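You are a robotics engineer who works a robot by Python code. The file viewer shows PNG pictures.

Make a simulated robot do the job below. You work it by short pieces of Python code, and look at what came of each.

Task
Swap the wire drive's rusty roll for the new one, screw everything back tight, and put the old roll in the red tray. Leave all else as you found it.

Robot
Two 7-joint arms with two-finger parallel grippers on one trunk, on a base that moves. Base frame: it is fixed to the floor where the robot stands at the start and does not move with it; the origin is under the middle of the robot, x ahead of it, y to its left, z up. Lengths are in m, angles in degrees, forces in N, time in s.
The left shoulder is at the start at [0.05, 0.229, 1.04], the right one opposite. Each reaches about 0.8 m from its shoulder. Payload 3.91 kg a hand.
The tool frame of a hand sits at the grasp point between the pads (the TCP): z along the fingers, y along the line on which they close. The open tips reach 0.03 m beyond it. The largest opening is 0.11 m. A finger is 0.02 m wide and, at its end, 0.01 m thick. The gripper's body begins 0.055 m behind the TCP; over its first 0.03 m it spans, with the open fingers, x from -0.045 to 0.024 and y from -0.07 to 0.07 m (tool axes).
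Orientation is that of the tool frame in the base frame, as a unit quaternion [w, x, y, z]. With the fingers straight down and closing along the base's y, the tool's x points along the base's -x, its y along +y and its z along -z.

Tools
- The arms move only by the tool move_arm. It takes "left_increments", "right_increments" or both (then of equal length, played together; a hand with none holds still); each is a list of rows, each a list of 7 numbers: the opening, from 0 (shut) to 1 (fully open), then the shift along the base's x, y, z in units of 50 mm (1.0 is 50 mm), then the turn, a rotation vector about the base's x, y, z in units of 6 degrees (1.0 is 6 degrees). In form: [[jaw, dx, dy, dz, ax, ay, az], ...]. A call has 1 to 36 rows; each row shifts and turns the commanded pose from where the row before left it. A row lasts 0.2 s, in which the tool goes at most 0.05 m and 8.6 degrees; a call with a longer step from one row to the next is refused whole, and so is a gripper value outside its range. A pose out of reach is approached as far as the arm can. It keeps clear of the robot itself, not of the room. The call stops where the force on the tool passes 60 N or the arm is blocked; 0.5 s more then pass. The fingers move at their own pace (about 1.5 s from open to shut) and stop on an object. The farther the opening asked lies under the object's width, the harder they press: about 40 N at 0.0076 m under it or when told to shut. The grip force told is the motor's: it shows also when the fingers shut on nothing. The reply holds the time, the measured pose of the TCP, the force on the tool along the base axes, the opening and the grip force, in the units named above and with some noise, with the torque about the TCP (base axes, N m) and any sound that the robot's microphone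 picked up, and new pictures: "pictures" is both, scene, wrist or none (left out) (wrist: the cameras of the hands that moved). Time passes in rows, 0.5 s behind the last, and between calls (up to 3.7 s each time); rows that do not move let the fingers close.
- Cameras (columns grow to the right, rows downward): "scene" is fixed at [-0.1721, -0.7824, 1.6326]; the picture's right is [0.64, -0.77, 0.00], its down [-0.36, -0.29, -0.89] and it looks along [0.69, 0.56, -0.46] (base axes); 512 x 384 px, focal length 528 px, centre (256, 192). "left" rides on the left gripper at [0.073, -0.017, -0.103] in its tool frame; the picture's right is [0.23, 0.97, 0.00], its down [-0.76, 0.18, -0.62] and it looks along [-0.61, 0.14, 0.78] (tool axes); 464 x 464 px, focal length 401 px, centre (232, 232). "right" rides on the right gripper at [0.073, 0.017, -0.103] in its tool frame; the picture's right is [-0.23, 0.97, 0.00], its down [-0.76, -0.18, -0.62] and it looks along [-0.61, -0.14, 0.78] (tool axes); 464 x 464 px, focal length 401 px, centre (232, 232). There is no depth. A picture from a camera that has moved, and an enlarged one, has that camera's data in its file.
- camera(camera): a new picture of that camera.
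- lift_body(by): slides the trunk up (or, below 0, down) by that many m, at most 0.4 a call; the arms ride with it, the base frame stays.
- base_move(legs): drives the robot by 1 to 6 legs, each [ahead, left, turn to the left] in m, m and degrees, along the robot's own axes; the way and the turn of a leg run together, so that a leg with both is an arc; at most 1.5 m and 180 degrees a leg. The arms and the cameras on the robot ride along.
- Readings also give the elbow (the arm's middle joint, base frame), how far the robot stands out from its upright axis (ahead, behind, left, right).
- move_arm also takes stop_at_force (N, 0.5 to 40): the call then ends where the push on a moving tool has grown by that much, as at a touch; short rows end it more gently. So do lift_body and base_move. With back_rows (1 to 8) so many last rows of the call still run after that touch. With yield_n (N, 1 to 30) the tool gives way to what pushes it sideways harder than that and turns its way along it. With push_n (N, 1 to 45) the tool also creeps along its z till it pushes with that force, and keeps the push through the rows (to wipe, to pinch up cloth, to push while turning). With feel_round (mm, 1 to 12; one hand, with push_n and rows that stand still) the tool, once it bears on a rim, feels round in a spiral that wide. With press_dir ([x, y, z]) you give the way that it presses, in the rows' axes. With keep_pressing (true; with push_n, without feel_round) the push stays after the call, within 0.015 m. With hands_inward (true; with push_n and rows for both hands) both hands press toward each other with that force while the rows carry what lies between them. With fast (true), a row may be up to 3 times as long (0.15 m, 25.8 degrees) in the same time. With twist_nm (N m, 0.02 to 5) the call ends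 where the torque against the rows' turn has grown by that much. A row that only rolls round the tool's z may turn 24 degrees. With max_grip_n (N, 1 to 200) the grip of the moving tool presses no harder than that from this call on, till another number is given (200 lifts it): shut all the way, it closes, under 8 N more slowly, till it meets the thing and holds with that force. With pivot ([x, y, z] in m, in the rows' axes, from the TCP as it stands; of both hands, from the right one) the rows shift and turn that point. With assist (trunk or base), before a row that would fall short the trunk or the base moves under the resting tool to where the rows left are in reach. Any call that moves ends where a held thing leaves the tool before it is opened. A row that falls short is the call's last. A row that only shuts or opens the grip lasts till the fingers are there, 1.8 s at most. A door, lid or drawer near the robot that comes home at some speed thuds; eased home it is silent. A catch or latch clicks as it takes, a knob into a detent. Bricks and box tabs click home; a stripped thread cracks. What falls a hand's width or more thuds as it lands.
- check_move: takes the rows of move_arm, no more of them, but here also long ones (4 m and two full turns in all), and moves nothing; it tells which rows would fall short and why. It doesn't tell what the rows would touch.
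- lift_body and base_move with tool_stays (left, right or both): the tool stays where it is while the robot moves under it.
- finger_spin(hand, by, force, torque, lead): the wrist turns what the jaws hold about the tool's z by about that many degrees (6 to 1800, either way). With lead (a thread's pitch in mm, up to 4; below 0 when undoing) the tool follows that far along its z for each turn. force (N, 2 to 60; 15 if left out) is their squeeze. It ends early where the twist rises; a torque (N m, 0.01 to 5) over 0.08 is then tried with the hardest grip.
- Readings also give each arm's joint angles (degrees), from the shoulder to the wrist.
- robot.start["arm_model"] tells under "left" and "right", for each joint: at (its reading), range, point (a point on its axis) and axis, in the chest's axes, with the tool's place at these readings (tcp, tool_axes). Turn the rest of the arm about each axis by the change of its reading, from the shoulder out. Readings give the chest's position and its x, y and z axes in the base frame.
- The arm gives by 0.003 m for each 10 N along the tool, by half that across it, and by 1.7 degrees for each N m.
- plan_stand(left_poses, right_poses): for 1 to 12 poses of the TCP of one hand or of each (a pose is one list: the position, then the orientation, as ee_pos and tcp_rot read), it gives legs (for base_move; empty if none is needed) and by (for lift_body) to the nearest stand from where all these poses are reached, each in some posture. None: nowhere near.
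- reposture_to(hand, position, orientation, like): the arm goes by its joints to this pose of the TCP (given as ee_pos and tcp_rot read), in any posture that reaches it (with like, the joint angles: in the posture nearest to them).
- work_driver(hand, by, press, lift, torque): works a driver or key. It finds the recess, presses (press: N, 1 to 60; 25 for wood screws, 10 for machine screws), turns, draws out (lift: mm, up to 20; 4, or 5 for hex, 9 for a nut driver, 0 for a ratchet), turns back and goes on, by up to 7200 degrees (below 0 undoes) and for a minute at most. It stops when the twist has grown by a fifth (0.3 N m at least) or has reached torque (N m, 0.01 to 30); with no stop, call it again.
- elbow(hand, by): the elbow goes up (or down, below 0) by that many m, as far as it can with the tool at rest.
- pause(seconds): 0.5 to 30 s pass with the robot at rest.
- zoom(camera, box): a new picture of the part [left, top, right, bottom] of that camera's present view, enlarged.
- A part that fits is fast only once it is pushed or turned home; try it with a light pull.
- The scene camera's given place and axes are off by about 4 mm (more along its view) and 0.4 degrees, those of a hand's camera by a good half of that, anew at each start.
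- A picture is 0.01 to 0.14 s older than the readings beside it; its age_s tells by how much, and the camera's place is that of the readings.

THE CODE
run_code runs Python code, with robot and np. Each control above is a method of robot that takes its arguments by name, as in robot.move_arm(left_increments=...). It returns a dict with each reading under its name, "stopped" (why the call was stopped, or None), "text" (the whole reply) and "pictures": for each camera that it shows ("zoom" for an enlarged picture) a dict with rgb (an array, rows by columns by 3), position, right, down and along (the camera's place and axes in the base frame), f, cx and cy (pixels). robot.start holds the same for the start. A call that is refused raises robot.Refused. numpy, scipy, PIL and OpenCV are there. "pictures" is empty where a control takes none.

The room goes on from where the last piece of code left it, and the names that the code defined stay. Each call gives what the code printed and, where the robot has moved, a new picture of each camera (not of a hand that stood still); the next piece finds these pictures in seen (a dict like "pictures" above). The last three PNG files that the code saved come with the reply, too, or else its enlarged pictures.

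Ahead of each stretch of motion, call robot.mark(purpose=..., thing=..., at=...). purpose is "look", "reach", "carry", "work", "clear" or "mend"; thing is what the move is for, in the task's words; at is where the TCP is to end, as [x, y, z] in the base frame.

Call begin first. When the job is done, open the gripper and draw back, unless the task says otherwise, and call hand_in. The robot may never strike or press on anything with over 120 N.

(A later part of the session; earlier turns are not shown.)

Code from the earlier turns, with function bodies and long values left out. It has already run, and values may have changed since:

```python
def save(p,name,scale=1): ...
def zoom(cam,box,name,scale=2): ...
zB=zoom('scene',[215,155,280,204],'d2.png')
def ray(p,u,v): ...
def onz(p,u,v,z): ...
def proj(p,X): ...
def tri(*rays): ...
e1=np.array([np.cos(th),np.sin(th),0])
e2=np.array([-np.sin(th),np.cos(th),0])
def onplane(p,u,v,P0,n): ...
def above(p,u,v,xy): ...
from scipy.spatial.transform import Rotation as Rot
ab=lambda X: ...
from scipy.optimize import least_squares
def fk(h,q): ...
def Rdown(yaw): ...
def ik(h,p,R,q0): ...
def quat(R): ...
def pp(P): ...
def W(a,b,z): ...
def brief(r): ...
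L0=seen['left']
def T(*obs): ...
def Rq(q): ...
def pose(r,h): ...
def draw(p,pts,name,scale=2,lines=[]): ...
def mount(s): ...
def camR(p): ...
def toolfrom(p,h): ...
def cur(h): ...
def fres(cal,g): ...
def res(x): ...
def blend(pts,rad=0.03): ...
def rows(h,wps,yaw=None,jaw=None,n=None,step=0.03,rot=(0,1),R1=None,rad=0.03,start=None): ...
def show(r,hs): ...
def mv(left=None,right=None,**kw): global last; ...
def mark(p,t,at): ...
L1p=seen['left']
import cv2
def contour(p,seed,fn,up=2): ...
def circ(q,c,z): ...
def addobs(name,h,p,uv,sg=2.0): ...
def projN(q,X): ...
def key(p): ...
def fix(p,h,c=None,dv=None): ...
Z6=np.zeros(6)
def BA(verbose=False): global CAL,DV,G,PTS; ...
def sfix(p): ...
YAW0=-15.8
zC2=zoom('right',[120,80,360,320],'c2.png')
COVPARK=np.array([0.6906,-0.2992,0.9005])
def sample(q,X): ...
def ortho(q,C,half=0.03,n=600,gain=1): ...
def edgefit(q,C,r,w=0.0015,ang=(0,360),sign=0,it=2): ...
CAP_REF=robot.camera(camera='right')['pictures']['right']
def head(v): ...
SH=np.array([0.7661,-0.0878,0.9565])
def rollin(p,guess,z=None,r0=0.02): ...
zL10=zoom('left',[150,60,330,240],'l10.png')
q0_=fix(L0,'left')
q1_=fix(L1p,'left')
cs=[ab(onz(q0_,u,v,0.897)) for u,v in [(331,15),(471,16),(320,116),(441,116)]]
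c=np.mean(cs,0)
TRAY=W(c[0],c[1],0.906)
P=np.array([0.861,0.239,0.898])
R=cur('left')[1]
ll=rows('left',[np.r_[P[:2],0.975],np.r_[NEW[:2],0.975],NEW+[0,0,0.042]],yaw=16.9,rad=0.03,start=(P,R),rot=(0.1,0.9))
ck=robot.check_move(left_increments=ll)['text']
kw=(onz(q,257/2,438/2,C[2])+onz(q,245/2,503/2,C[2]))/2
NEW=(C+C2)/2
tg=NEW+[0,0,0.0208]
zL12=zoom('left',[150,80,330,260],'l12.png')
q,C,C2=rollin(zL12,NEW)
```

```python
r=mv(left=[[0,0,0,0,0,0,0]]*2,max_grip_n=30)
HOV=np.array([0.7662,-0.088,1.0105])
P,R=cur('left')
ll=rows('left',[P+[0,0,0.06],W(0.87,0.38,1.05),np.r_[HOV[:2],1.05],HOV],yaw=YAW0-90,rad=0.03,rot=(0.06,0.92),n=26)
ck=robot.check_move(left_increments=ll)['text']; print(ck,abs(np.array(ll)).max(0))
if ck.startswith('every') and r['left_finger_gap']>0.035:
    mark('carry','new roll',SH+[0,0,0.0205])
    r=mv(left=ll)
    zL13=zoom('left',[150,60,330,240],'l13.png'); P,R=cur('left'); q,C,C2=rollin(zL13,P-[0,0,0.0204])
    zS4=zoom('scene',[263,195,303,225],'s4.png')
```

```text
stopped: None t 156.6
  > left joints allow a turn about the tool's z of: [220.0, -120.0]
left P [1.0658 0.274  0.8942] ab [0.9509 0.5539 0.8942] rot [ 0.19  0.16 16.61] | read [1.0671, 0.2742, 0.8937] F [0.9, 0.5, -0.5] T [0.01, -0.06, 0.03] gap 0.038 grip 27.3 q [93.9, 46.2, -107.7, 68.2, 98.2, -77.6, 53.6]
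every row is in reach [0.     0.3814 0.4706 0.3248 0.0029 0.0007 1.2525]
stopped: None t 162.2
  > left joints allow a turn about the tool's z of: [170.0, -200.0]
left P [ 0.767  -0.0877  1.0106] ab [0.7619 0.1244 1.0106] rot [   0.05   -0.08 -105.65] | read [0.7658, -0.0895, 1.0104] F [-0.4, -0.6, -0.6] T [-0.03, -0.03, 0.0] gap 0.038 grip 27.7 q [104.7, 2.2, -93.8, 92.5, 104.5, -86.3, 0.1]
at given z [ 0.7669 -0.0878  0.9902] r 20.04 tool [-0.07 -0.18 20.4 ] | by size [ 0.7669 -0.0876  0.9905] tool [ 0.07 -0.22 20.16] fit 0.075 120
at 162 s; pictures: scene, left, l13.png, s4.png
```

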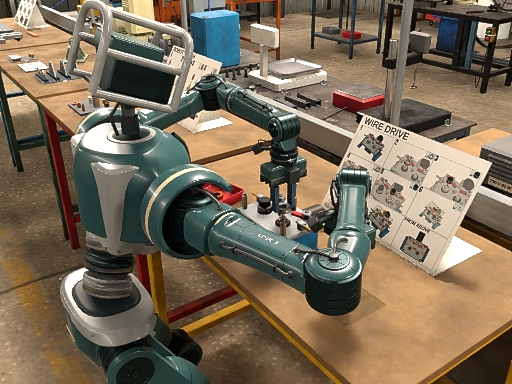

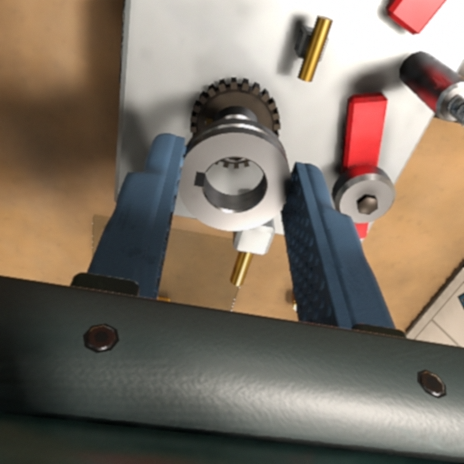

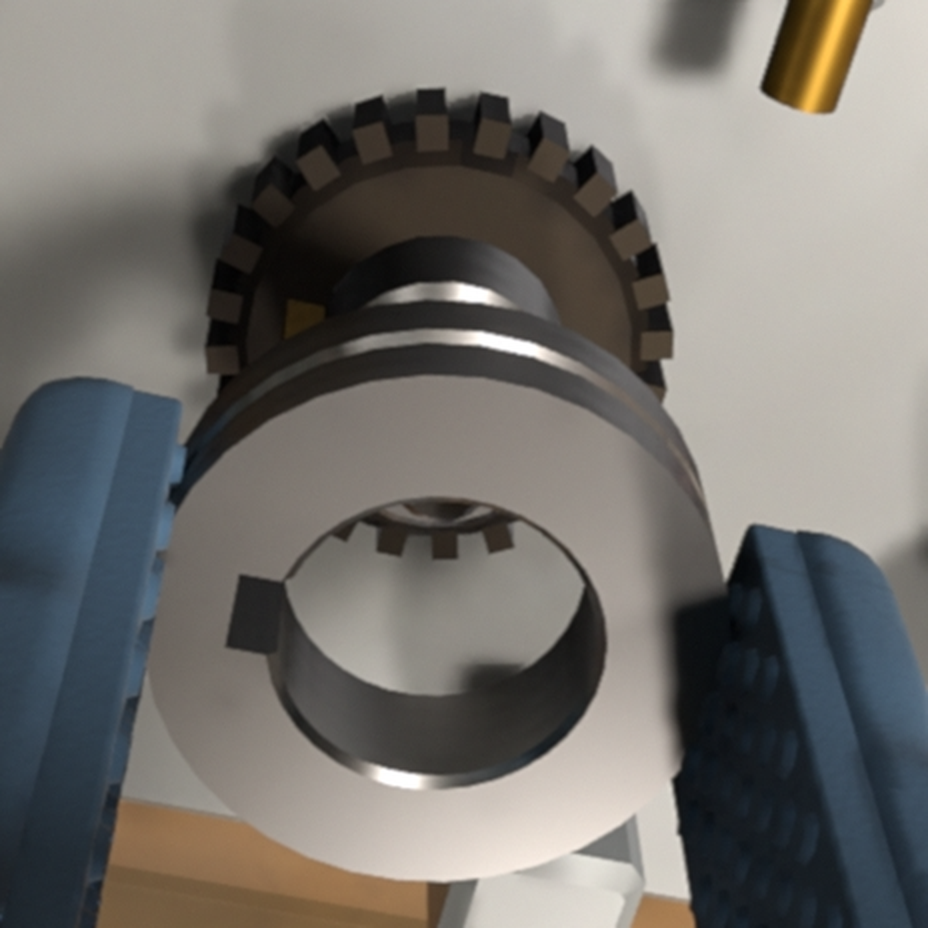

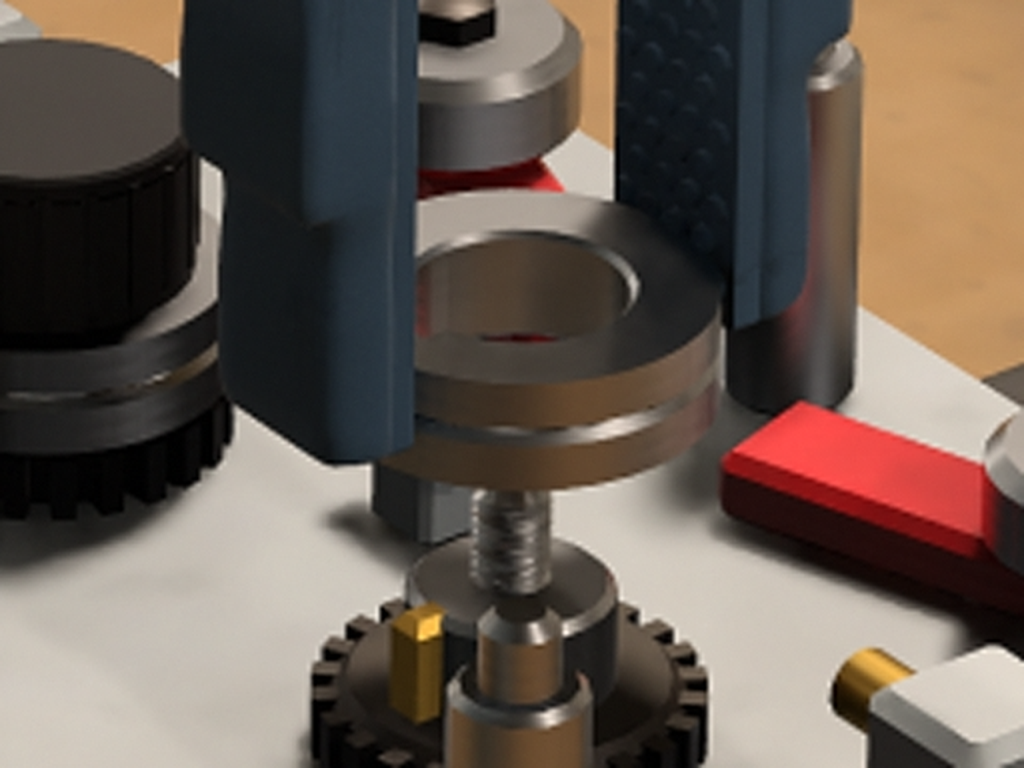

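```python
def gear(p,pts,z):
    q=fix(p,'left'); X=np.array([onz(q,u/2,v/2,z) for u,v in pts]); return X.mean(0),np.linalg.norm(X[0]-X[1]),np.linalg.norm(X[2]-X[3]),head(X[2]-X[3])
for z in [0.9445,0.9455]:
    g=gear(zL13,[(431,116),(444,558),(206,360),(673,343)],z); print(g,'shaft-roll',(g[0]-C2)[:2]*1000)
    g=gear(zL10,[(420,142),(435,584),(195,386),(662,370)],z); print('  old',g,(g[0]-np.array([0.7655,-0.0885,0]))[:2]*1000)
kw=(onz(q,239/2,574/2,C2[2])+onz(q,226/2,648/2,C2[2]))/2; print('keyway',head(kw-C2))
```

```text
(array([ 0.7673, -0.0865,  0.9445]), np.float64(0.039673065838742486), np.float64(0.0397659821187678), np.float64(179.77672531447354)) shaft-roll [0.4573 1.1332]
  old (array([ 0.7649, -0.0886,  0.9445]), np.float64(0.04024452890174318), np.float64(0.04014750160251171), np.float64(179.65869827528144)) [-0.5543 -0.1417]
(array([ 0.7673, -0.086 ,  0.9455]), np.float64(0.039434377332962754), np.float64(0.039526734592716294), np.float64(179.77672531447354)) shaft-roll [0.4677 1.576 ]
  old (array([ 0.765 , -0.0882,  0.9455]), np.float64(0.0400034233212577), np.float64(0.03990697731404131), np.float64(179.6586982752814)) [-0.5334  0.3063]
keyway 164.96065317644388
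at 162 s; pictures: none, as the robot has not moved
```

```python
mark('work','new roll',SH+[0,0,0.0205])
ll=[[0,0.0002/0.05,0.0004/0.05,-0.0045/0.05,0,0,0]]*2+[[0,0,0,-0.0045/0.05,0,0,0]]*2+[[0,0,0,-0.0015/0.05,0,0,0]]*13
r=mv(left=ll,stop_at_force=7)
zL14=zoom('left',[150,80,330,260],'l14.png'); P,R=cur('left'); q,C,C2=rollin(zL14,P-[0,0,0.0204])
zS5=zoom('scene',[263,195,303,225],'s5.png')
```

```text
stopped: stopped in row 17 (left hand): the force on the tool changed by as much as was asked; the commanded pose now lies on the row's line, as far along as the tool got t 166.0
  > left joints allow a turn about the tool's z of: [170.0, -200.0]
  > stopped in row 17 (left hand): the force on the tool changed by as much as was asked; the commanded pose now lies on the row's line, as far along as the tool got
left P [ 0.767  -0.0864  0.9784] ab [0.7616 0.1257 0.9784] rot [   0.24    0.01 -105.67] | read [0.7681, -0.0888, 0.9784] F [0.5, 0.2, 0.0] T [-0.02, 0.0, 0.01] gap 0.038 grip 27.5 q [101.5, 2.3, -96.3, 93.6, 101.0, -83.6, 0.8]
at given z [ 0.7669 -0.0864  0.958 ] r 20.03 tool [-0.07 -0.18 20.4 ] | by size [ 0.7669 -0.0863  0.9582] tool [ 0.05 -0.21 20.2 ] fit 0.062 120
at 166 s; pictures: scene, left, l14.png, s5.png
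```

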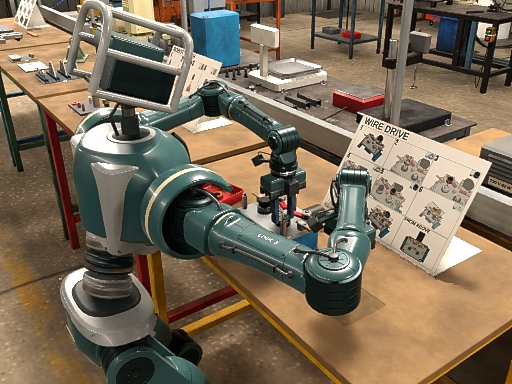

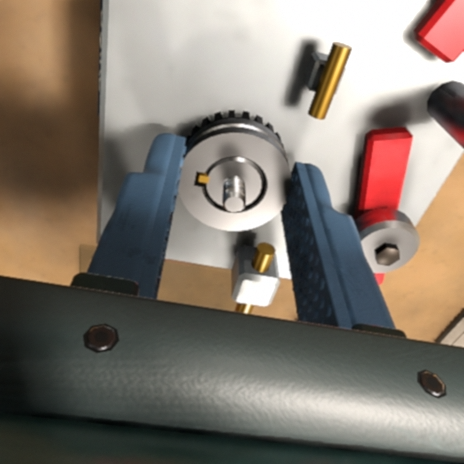

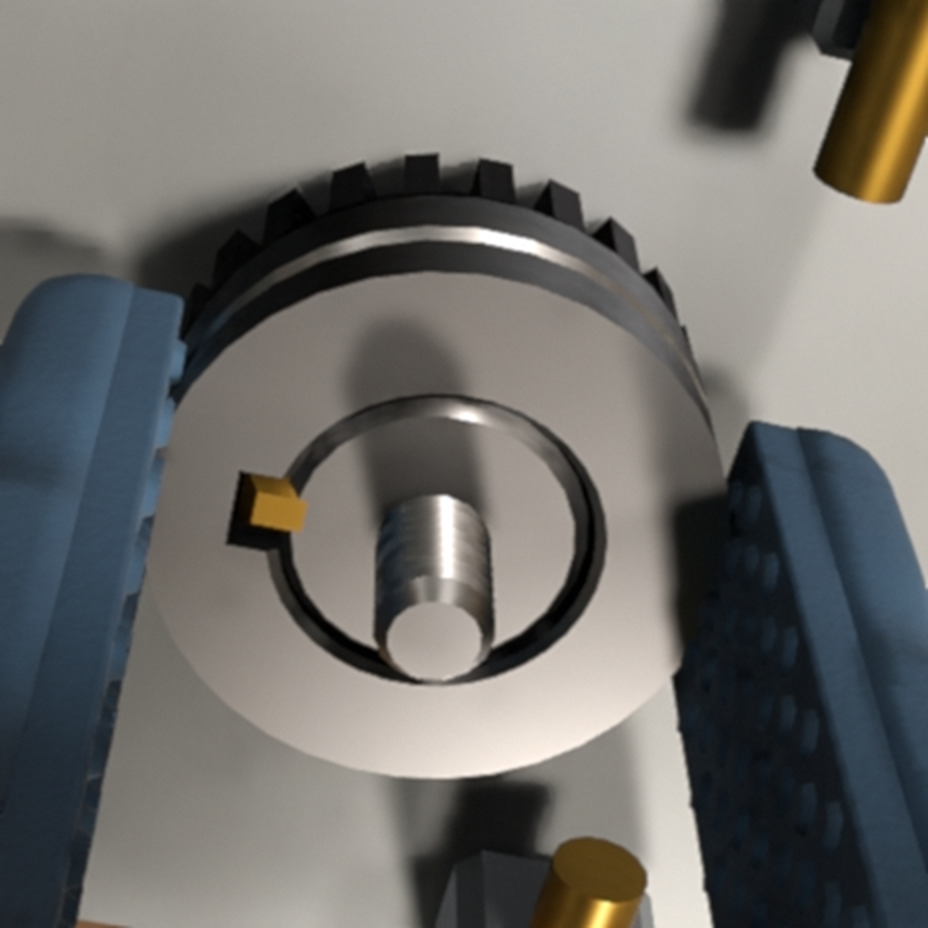

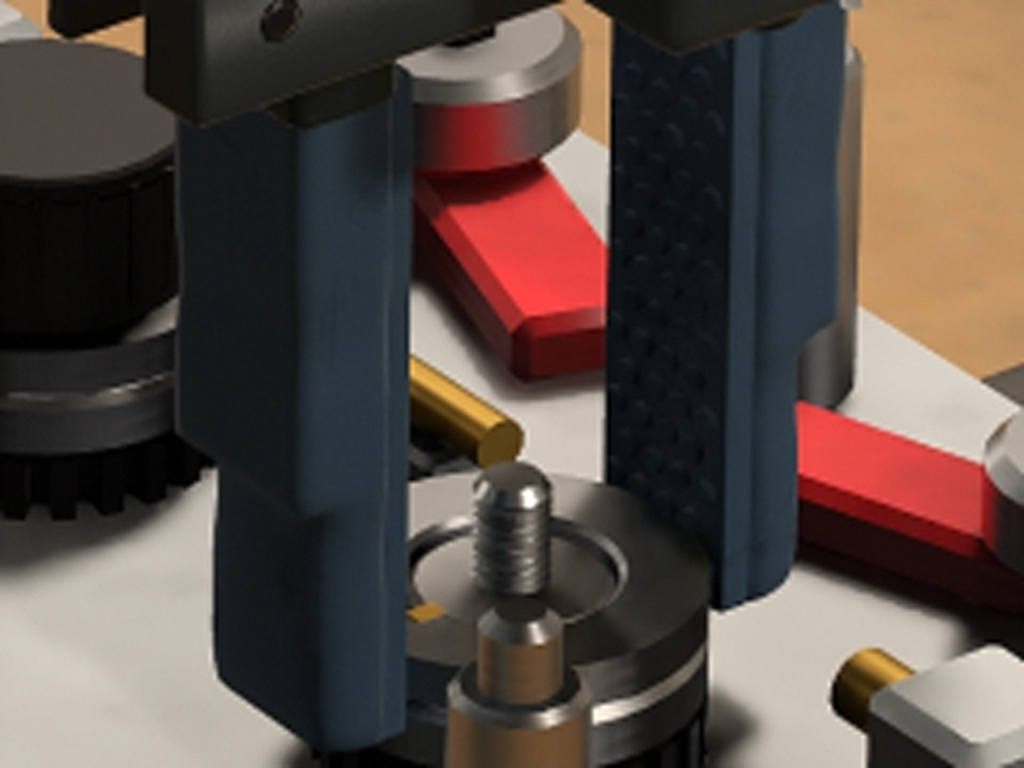

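```python
LPARK=W(0.72,0.42,1.13)
mark('clear','new roll',LPARK)
r=mv(left=[[0.052/0.11,0,0,0,0,0,0]])
zL15=zoom('left',[150,80,330,260],'l15.png')
P,R=cur('left')
ll=rows('left',[P+[0,0,0.085],LPARK],rad=0.03,step=0.034)
ck=robot.check_move(left_increments=ll)['text']; print(ck,len(ll))
if ck.startswith('every'):
    r=mv(left=ll)
    zS6=zoom('scene',[263,198,303,228],'s6.png')
    P,R=cur('right'); HOVK=np.array([0.7662,-0.0888,1.010])
    rr=rows('right',[np.r_[P[:2],1.05],np.r_[HOVK[:2],1.05],HOVK],yaw=40,rad=0.025,n=16,rot=(0.2,0.92))
    ck=robot.check_move(right_increments=rr)['text']; print(ck,abs(np.array(rr)).max(0))
    if ck.startswith('every'):
        mark('carry','black cap nut',[0.7662,-0.0888,0.996])
        r=mv(right=rr)
        zK4=zoom('right',[150,60,310,220],'k4.png')
```

```text
stopped: None t 166.6
  > left joints allow a turn about the tool's z of: [170.0, -200.0]
left P [ 0.767  -0.0864  0.9784] ab [0.7616 0.1257 0.9784] rot [   0.25    0.01 -105.67] | read [0.7681, -0.0888, 0.9783] F [-0.8, 0.1, 0.4] T [-0.01, -0.03, 0.0] gap 0.0521 grip 0.1 q [101.4, 2.3, -96.3, 93.6, 101.0, -83.6, 0.8]
every row is in reach 16
stopped: None t 170.2
  > left joints allow a turn about the tool's z of: [150.0, -200.0]
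left P [0.8049 0.2063 1.1288] ab [0.7183 0.4177 1.1288] rot [   0.1    -0.06 -105.76] | read [0.8058, 0.2057, 1.1281] F [-1.2, -1.0, 0.1] T [0.0, 0.02, 0.02] gap 0.0521 grip 0.1 q [114.7, 56.7, -80.2, 121.7, 118.5, -107.7, -18.6]
every row is in reach [0.     0.2043 0.5721 0.448  0.0009 0.0008 1.1075]
stopped: None t 173.8
  > right joints allow a turn about the tool's z of: [360.0, -20.0]
right P [ 0.7678 -0.0884  1.0111] ab [0.7628 0.124  1.0111] rot [-0.16  0.18 39.82] | read [0.7678, -0.0885, 1.0111] F [-0.9, 0.3, -0.6] T [0.03, -0.02, 0.04] gap 0.0305 grip 18.0 q [91.9, 30.4, -80.1, 114.3, -84.0, 99.5, -151.5]
at 174 s; pictures: scene, right, left, l15.png, s6.png, k4.png
```

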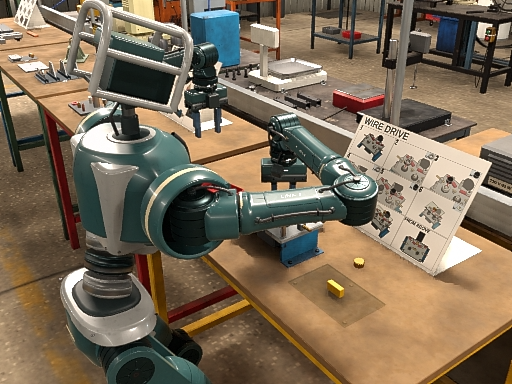

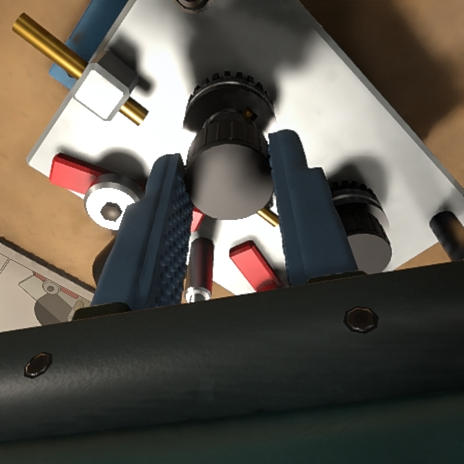

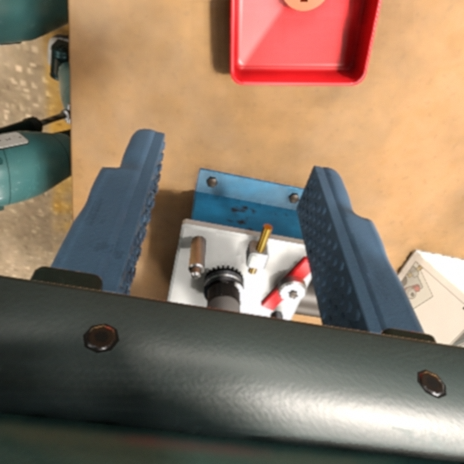

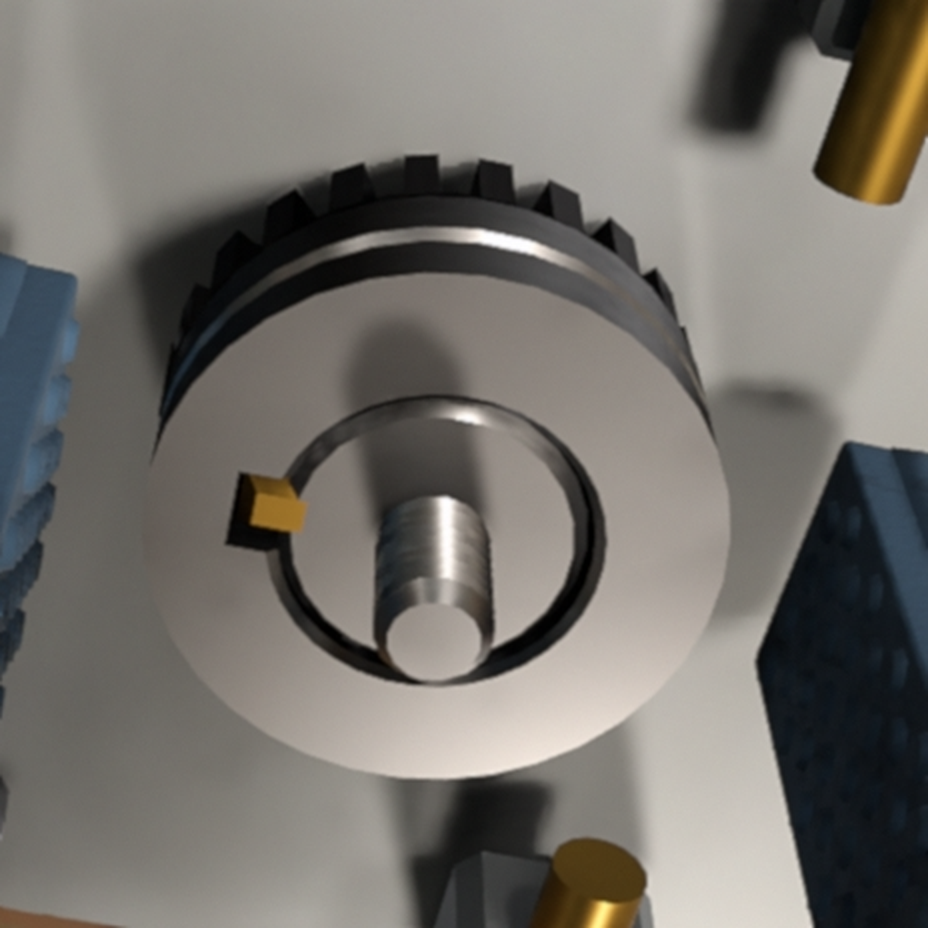

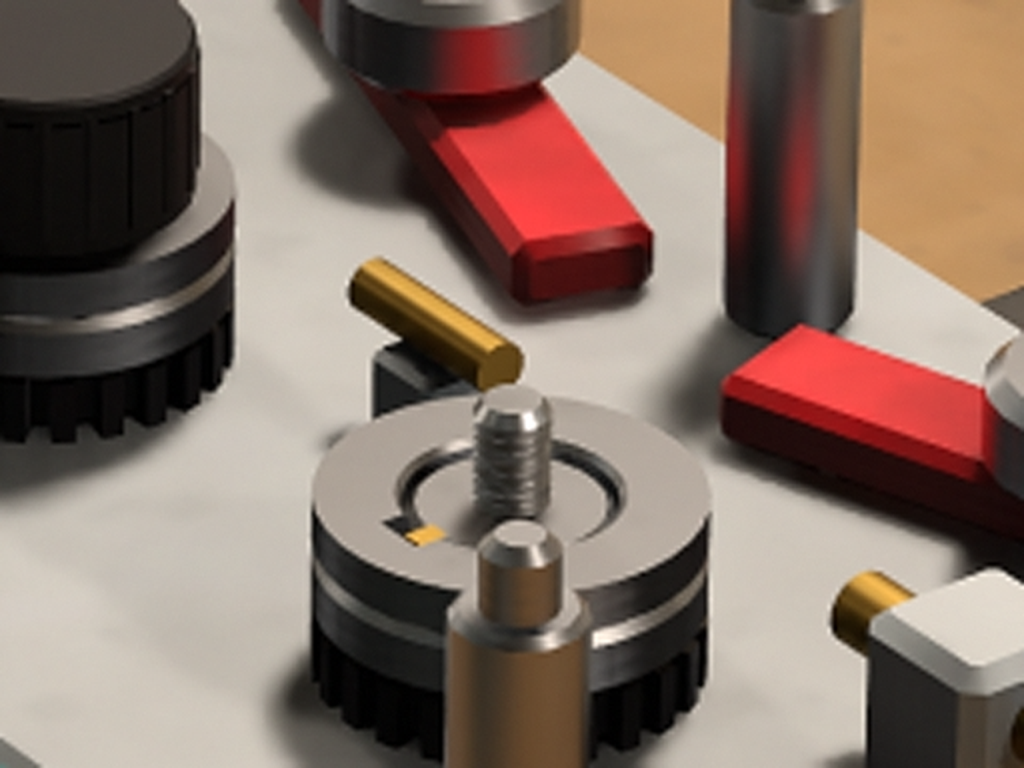

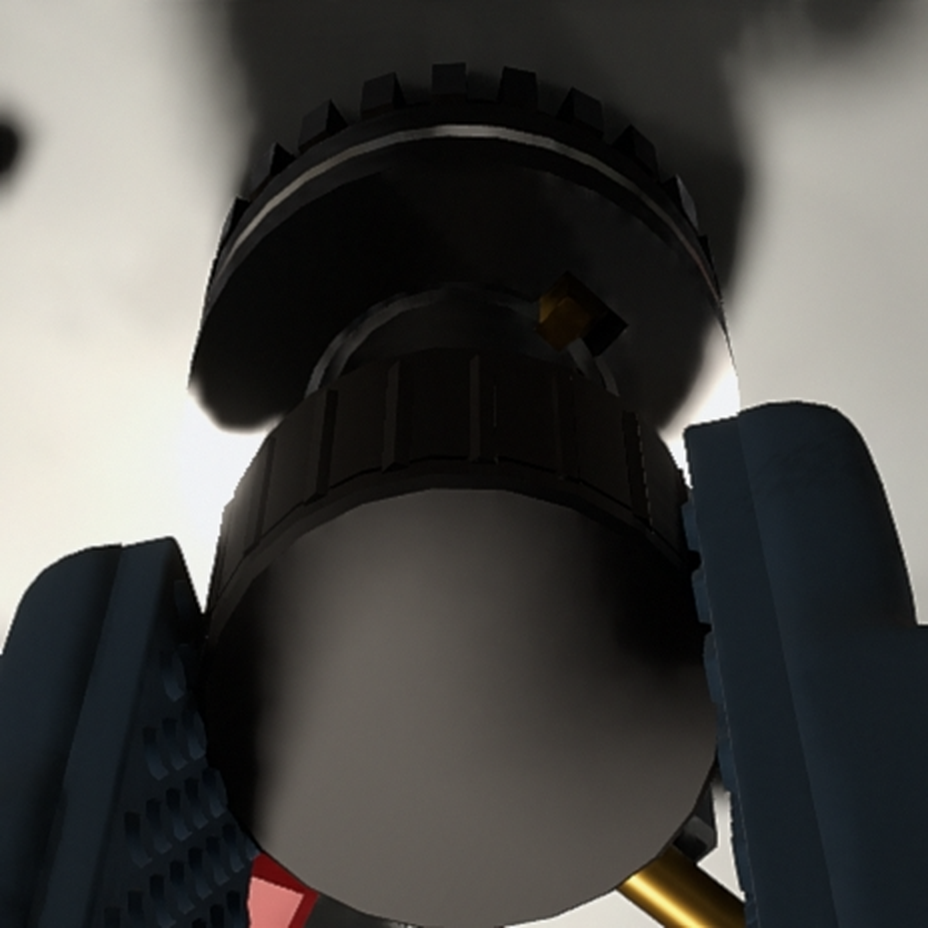

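```python
def reloc(ref,now,h,feats,half=0.004,verbose=True):
    qr=fix(ref,h,dv=Z6); dv=np.zeros(6)
    for it in range(3):
        qn=fix(now,h,dv=dv); obs=[]
        for u,v,z in feats:
            X=onz(qr,u,v,z); res_=0.0001; n=int(half/res_); m=30 if it==0 else 12
            def patch(q,n):
                g=np.arange(-n,n+1)*res_; A,B=np.meshgrid(g,g,indexing='ij')
                return np.nan_to_num(sample(q,X+np.stack([A,B,0*A],-1))).astype(np.float32)
            M=cv2.matchTemplate(patch(qn,n+m),patch(qr,n),cv2.TM_CCOEFF_NORMED); i,j=np.unravel_index(M.argmax(),M.shape)
            obs.append((X,proj(qn,X+np.array([i-m,j-m,0])*res_),M.max()))
        def f(d):
            q=fix(now,h,dv=d); return np.r_[np.concatenate([(proj(q,X)-uv)/0.3*(sc>0.75) for X,uv,sc in obs]),d/[1.2,1.2,1.2,.2,.2,.2]]
        s=least_squares(f,dv,loss='soft_l1'); dv=s.x
    qn=fix(now,h,dv=dv)
    if verbose: print('ncc',[round(float(o[2]),2) for o in obs],'res',s.fun.round(1),'dv',dv.round(2),'sd',np.sqrt(np.diag(np.linalg.inv(s.jac.T@s.jac))).round(2))
    d=qr['P']-qn['P']; rv=Rot.from_matrix(qr['R']@qn['R'].T).as_rotvec(degrees=True)
    print('to ref: mm',(d*1000).round(2),'deg',rv.round(2)); return qr,qn
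FK=[(103,227,0.960),(44,168,0.943),(41,194,0.943),(64,114,0.958),(99,133,0.958),(117,105,0.958),(135,130,0.953),(8,28,0.952),(19,176,0.936),(230,266,0.943),(250,256,0.943),(276,236,0.952),(226,84,0.938)]
now=robot.camera(camera='right')['pictures']['right']
qr,qn=reloc(CAP_REF,now,'right',FK)
tip=np.array([0,0,0.032]); print((qr['P']+qr['R']@tip-qn['P']-qn['R']@tip)*1000)
```

```text
ncc [0.99, 1.0, 0.99, 0.99, 0.99, 0.97, 1.0, 0.35, 1.0, 0.99, 1.0, 0.93, 0.54] res [-0.3 -0.5  0.3  0.3 -0.  -1.5 -0.6 -0.1  0.2  0.3 -0.2 -1.6  0.6  1.3
  0.   0.   0.1  1.4 -0.9 -0.2 -0.4 -1.   2.6  1.9  0.   0.  -0.2 -0.4
  0.7  0.   0.2 -0.6] dv [-0.25 -0.45  0.85  0.    0.04 -0.13] sd [0.19 0.15 0.32 0.1  0.15 0.08]
to ref: mm [ -1.23  -0.3  -11.6 ] deg [ 0.17 -0.51  0.33]
[ -0.9464  -0.2035 -11.6   ]
at 174 s; pictures: none, as the robot has not moved
```

```python
rr=[[0,-0.00055/0.05,-0.00015/0.05,-0.002/0.05,0.07/6,-0.1/6,0]]*2+[[0,0,0,-0.002/0.05,0,0,0]]*3+[[0,0,0,-0.001/0.05,0,0,0]]*11
r=mv(right=rr,stop_at_force=4)
zK5=zoom('right',[150,80,310,240],'k5.png')
now=robot.camera(camera='right')['pictures']['right']; qr,qn=reloc(CAP_REF,now,'right',FK)
```

```text
stopped: stopped in row 7 (right hand): the force on the tool changed by as much as was asked; the commanded pose now lies on the row's line, as far along as the tool got t 175.8
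  > right joints allow a turn about the tool's z of: [320.0, -20.0]
  > stopped in row 7 (right hand): the force on the tool changed by as much as was asked; the commanded pose now lies on the row's line, as far along as the tool got
right P [ 0.7655 -0.0882  1.0017] ab [0.7606 0.1236 1.0017] rot [-0.02 -0.35 39.89] | read [0.7663, -0.088, 1.0009] F [-0.3, -1.1, -1.2] T [-0.02, 0.02, 0.0] gap 0.0305 grip 18.1 q [90.8, 31.0, -80.6, 115.4, -85.4, 98.4, -151.3]
ncc [0.99, 1.0, 1.0, 1.0, 0.99, 1.0, 1.0, 0.98, 1.0, 1.0, 1.0, 0.98, 0.6] res [-0.   0.2  0.  -0.5 -0.8 -0.1 -1.  -0.4 -0.  -0.  -0.  -0.1  0.   0.
  2.9  1.3 -0.8 -0.1  0.4 -0.1  0.4 -0.2  0.2  0.2  0.  -0.   0.3 -0.6
  0.4 -0.1 -0.4 -0.7] dv [ 0.34 -0.7   0.53 -0.03 -0.08 -0.15] sd [0.13 0.13 0.23 0.1  0.12 0.06]
to ref: mm [ 0.44 -0.28 -1.97] deg [-0.11  0.05  0.28]
at 176 s; pictures: scene, right, k5.png
```

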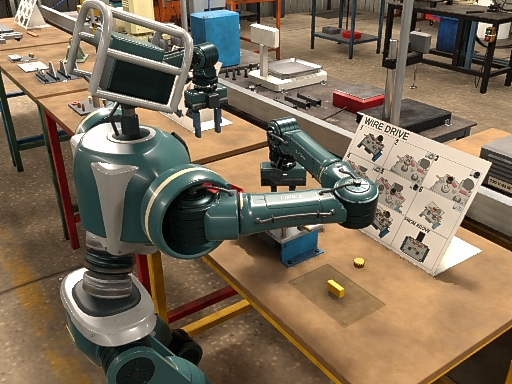

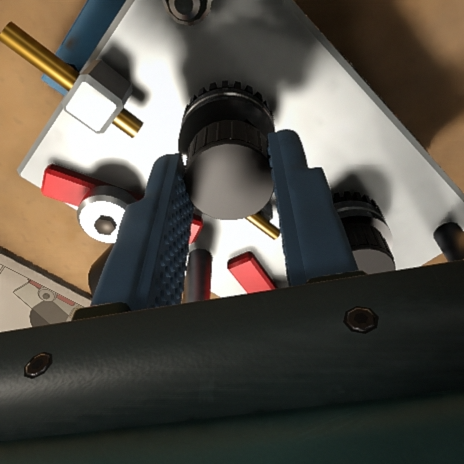

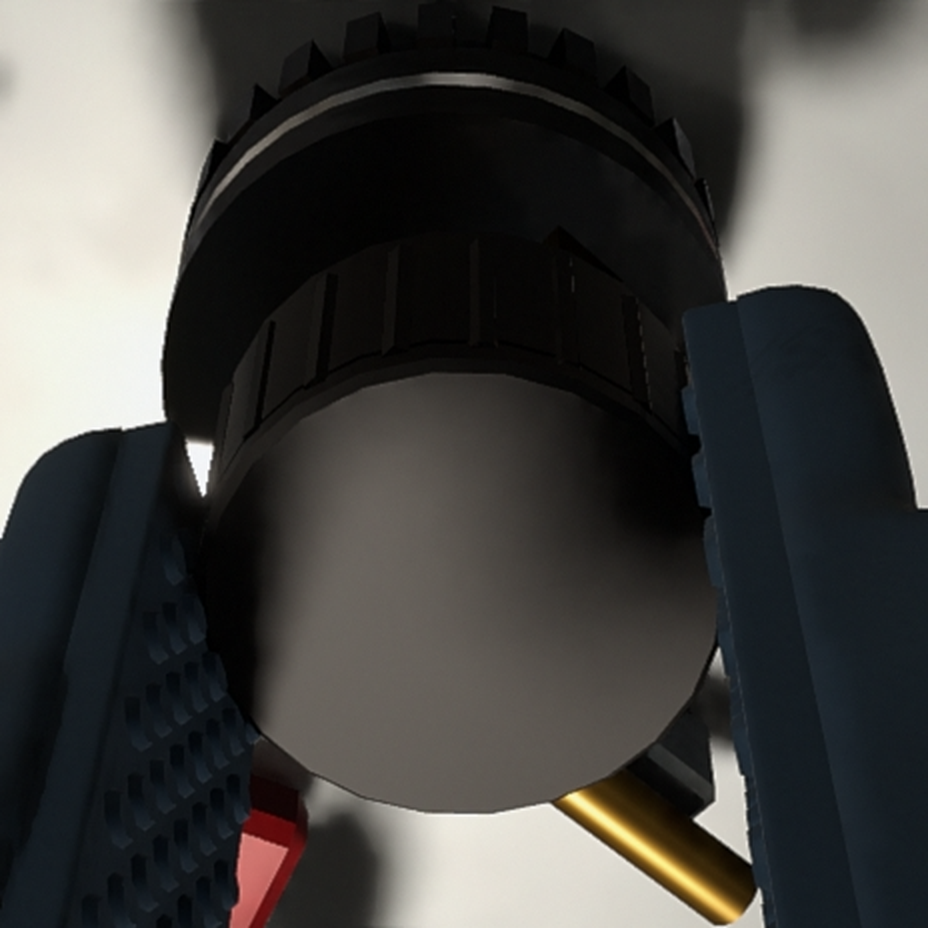

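```python
rr=[[0,0.00045/0.05,-0.0004/0.05,0,0,0.1/6,0]]+[[0,0,0,-0.001/0.05,0,0,0]]*10
r=mv(right=rr,stop_at_force=6)
zK5=zoom('right',[150,80,310,240],'k5.png')
now=robot.camera(camera='right')['pictures']['right']; qr,qn=reloc(CAP_REF,now,'right',FK)
```

```text
stopped: stopped in row 11 (right hand): the force on the tool changed by as much as was asked; the commanded pose now lies on the row's line, as far along as the tool got t 178.5
  > right joints allow a turn about the tool's z of: [320.0, -20.0]
  > stopped in row 11 (right hand): the force on the tool changed by as much as was asked; the commanded pose now lies on the row's line, as far along as the tool got
right P [ 0.7663 -0.0887  0.9948] ab [0.7615 0.1233 0.9948] rot [-0.08 -0.23 39.76] | read [0.7664, -0.0897, 0.9947] F [1.8, -1.9, 0.4] T [-0.05, -0.02, 0.04] gap 0.0305 grip 18.6 q [90.2, 31.1, -81.1, 115.6, -86.2, 98.0, -151.4]
ncc [0.99, 1.0, 0.99, 0.99, 0.99, 0.99, 1.0, 0.93, 1.0, 1.0, 1.0, 0.93, 0.59] res [-0.3 -0.6  0.9  0.4  0.2  0.1  1.   0.5  0.2  0.1  0.2  0.1 -0.6 -0.3
 -9.2 -5.3  0.8  0.8 -1.6 -0.2 -1.6 -0.2  1.3  1.  -0.   0.  -0.2 -0.9
  2.  -0.   0.3 -0.3] dv [-0.29 -1.07  2.44 -0.    0.06 -0.06] sd [0.17 0.12 0.33 0.1  0.14 0.07]
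to ref: mm [0.25 0.61 3.08] deg [-0.03 -0.19  0.33]
at 178 s; pictures: scene, right, k5.png
```

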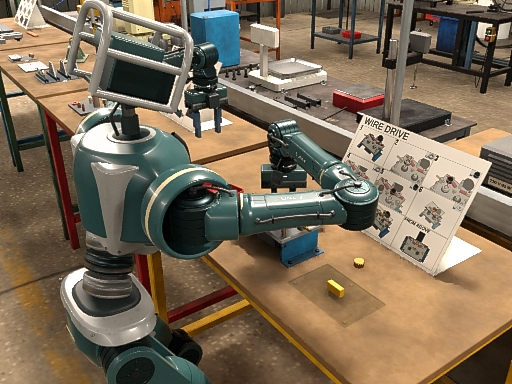

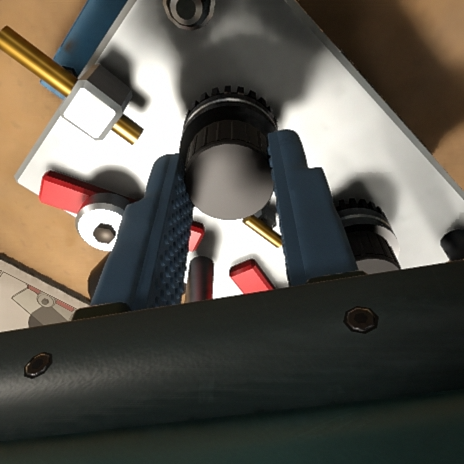

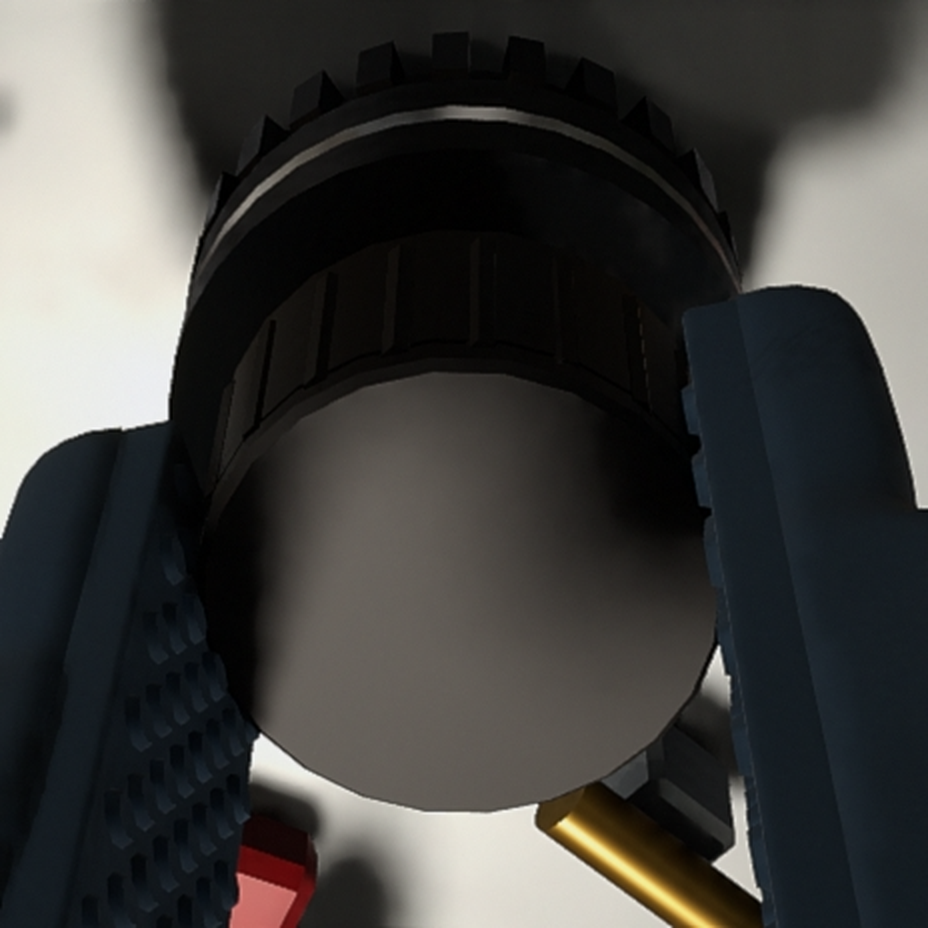

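```python
mark('work','black cap nut',[0.7663,-0.0888,0.9925])
r=robot.finger_spin(hand='right',by=1500,force=20,torque=0.4,lead=1.0); last=r; show(r,['right'])
zK6=zoom('right',[150,80,310,240],'k6.png')
q=fix(zK6,'right'); out=edgefit(q,W(0.7615,0.1238,0.9755),0.0155); print(out,q['R'].T@(out[0]-q['P']))
```

```text
stopped: the twist at the wrist rose to the torque asked for t 222.8
  > fingers rolled: 1099.0
  > strokes: 8
  > stopped: the twist at the wrist rose to the torque asked for
right P [ 0.767  -0.0886  0.9924] ab [0.7621 0.1236 0.9924] rot [   0.01   -0.13 -103.47] | read [0.7667, -0.0878, 0.9921] F [0.5, 0.0, -1.2] T [0.01, 0.03, -0.03] gap 0.0467 grip 0.0 q [83.8, 29.8, -74.5, 115.3, -89.8, 103.5, -8.0]
(array([ 0.7677, -0.0873,  0.9755]), np.float64(0.015706581827284277), array([460.6796, 585.8644]), np.float64(0.0622451746065851), np.int64(120)) [0.0014 0.0004 0.0169]
at 223 s; pictures: scene, right, k6.png
```

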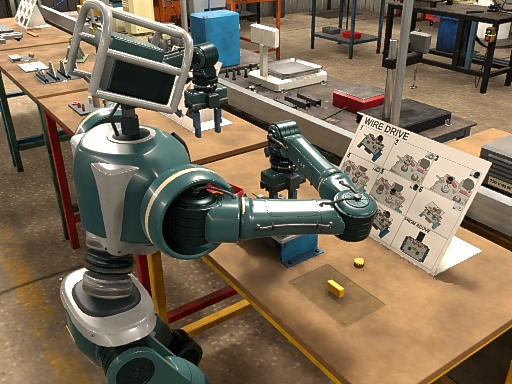

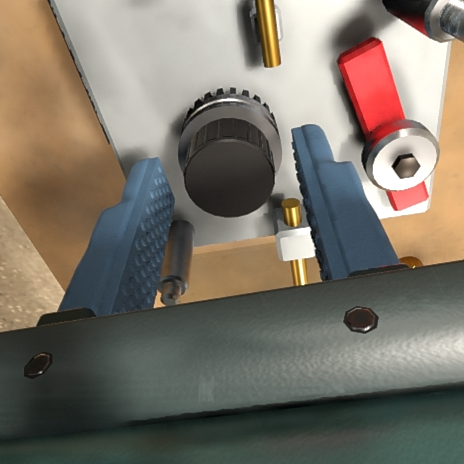

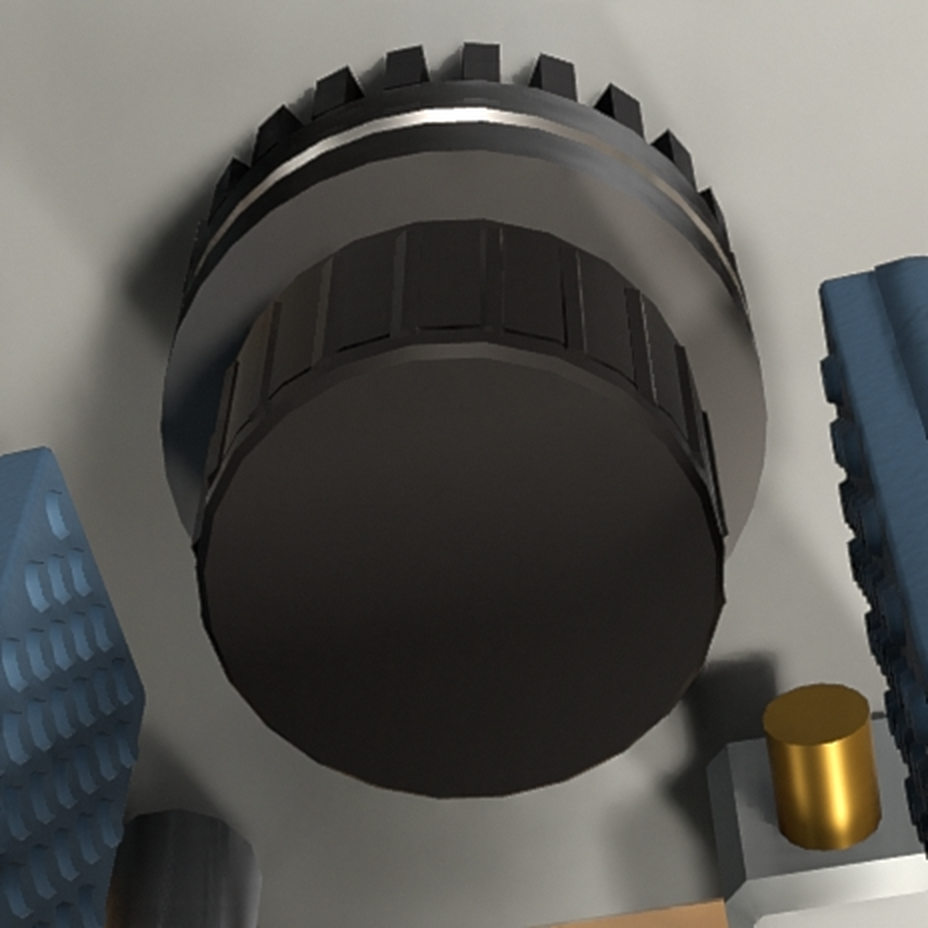

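```python
P,R=cur('right')
rr=rows('right',[np.r_[P[:2],1.055],np.r_[COVPARK[:2],1.05],COVPARK+[0,0,0.03],COVPARK+[0,0,0.0012]],R1=Rdown(-15.45),rad=0.028,step=0.034,rot=(0.05,0.85),n=20)
for x in rr[3:]: x[0]=0.058/0.11
ck=robot.check_move(right_increments=rr)['text']; print(ck,abs(np.array(rr)).max(0))
if ck.startswith('every'):
    mark('reach','cover handle',COVPARK)
    r=mv(right=rr)
    zC4=zoom('right',[120,80,360,320],'c4.png')
    zS7=zoom('scene',[256,192,304,228],'s7.png')
```

```text
every row is in reach [0.5273 0.1901 0.5239 0.4994 0.0001 0.0018 1.2572]
stopped: None t 227.3
  > right joints allow a turn about the tool's z of: [300.0, -40.0]
right P [ 0.6922 -0.2991  0.9018] ab [ 0.7475 -0.0994  0.9018] rot [ -0.04   0.04 -15.66] | read [0.6916, -0.2987, 0.9003] F [-0.1, -0.1, 0.8] T [0.02, 0.01, -0.02] gap 0.0585 grip 0.1 q [74.3, 73.1, -81.8, 123.6, -97.6, 86.9, -130.3]
at 227 s; pictures: scene, right, c4.png, s7.png
```

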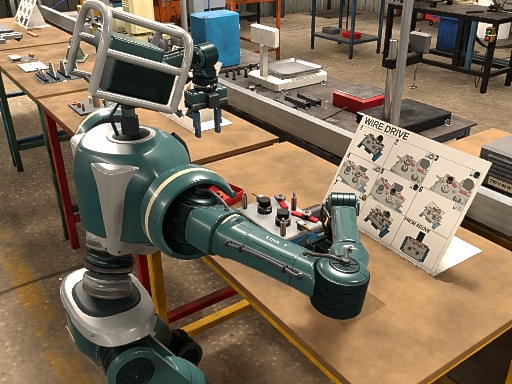

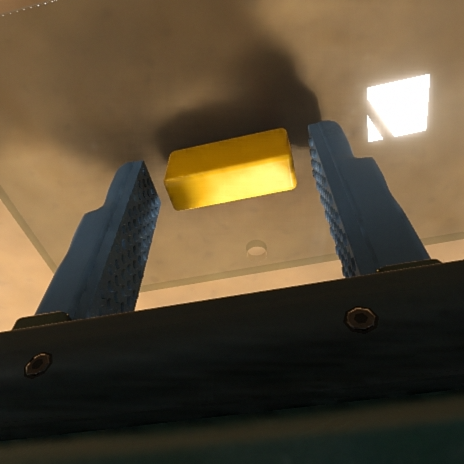

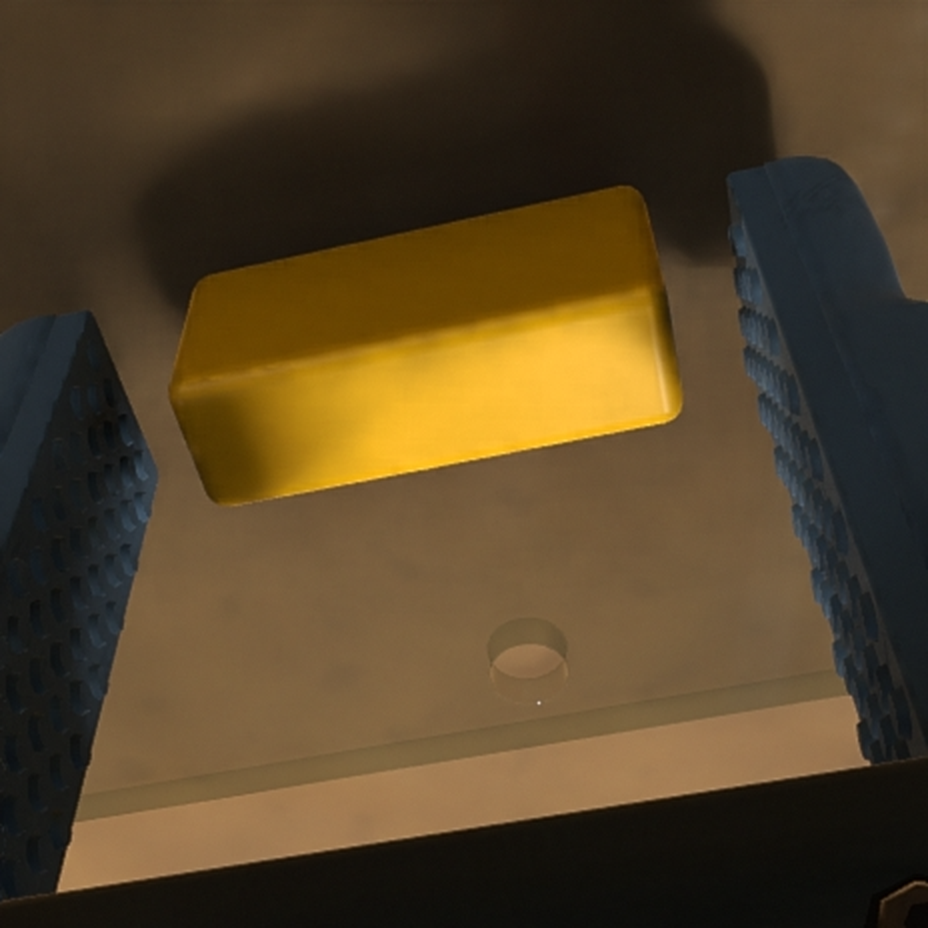

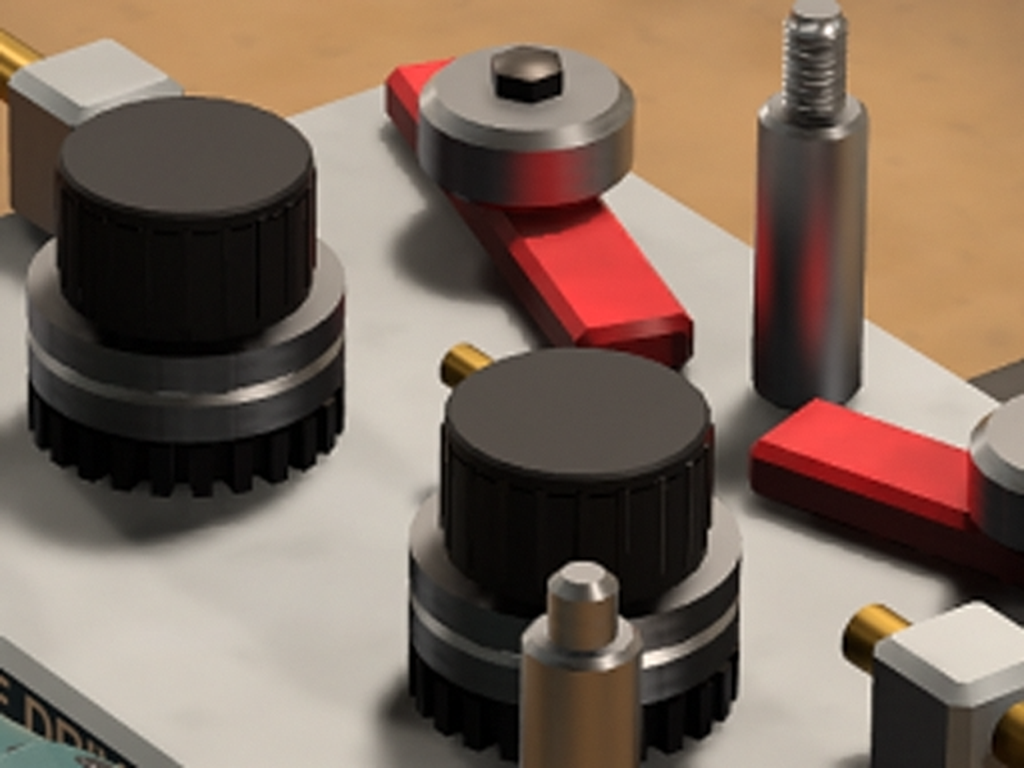

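```python
def intool(p,h,u,v,ztool):
    q=fix(p,h,dv=Z6); o,d=ray(q,u/2,v/2); o=q['R'].T@(o-q['P']); d=q['R'].T@d; return (o+d*(ztool-o[2])/d[2])*1000
print(intool(zC2,'right',523,663,0.038),intool(zC4,'right',527,647,0.038))
print(intool(zC2,'right',420,245,0.034),intool(zC4,'right',421,223,0.034))
d=(-0.0022*e1-0.0001*e2)/0.05
r=mv(right=[[0,d[0],d[1],0,0,0,0.15/6]]+[[0,0,0,0,0,0,0]]*2,max_grip_n=35)
zC5=zoom('right',[120,80,360,320],'c5.png')
```

```text
[-51.002    0.2287  38.    ] [-48.6057   1.1808  38.    ]
[ 7.0733  1.2888 34.    ] [ 9.2604  1.9057 34.    ]
stopped: None t 228.1
  > right joints allow a turn about the tool's z of: [300.0, -40.0]
right P [ 0.6883 -0.298   0.9017] ab [ 0.7435 -0.0993  0.9017] rot [ -0.02  -0.02 -15.18] | read [0.6892, -0.2997, 0.8998] F [0.3, 0.2, 0.1] T [-0.08, -0.05, -0.03] gap 0.0436 grip 31.3 q [74.2, 73.4, -81.8, 124.2, -97.7, 86.8, -130.3]
at 228 s; pictures: scene, right, c5.png
```

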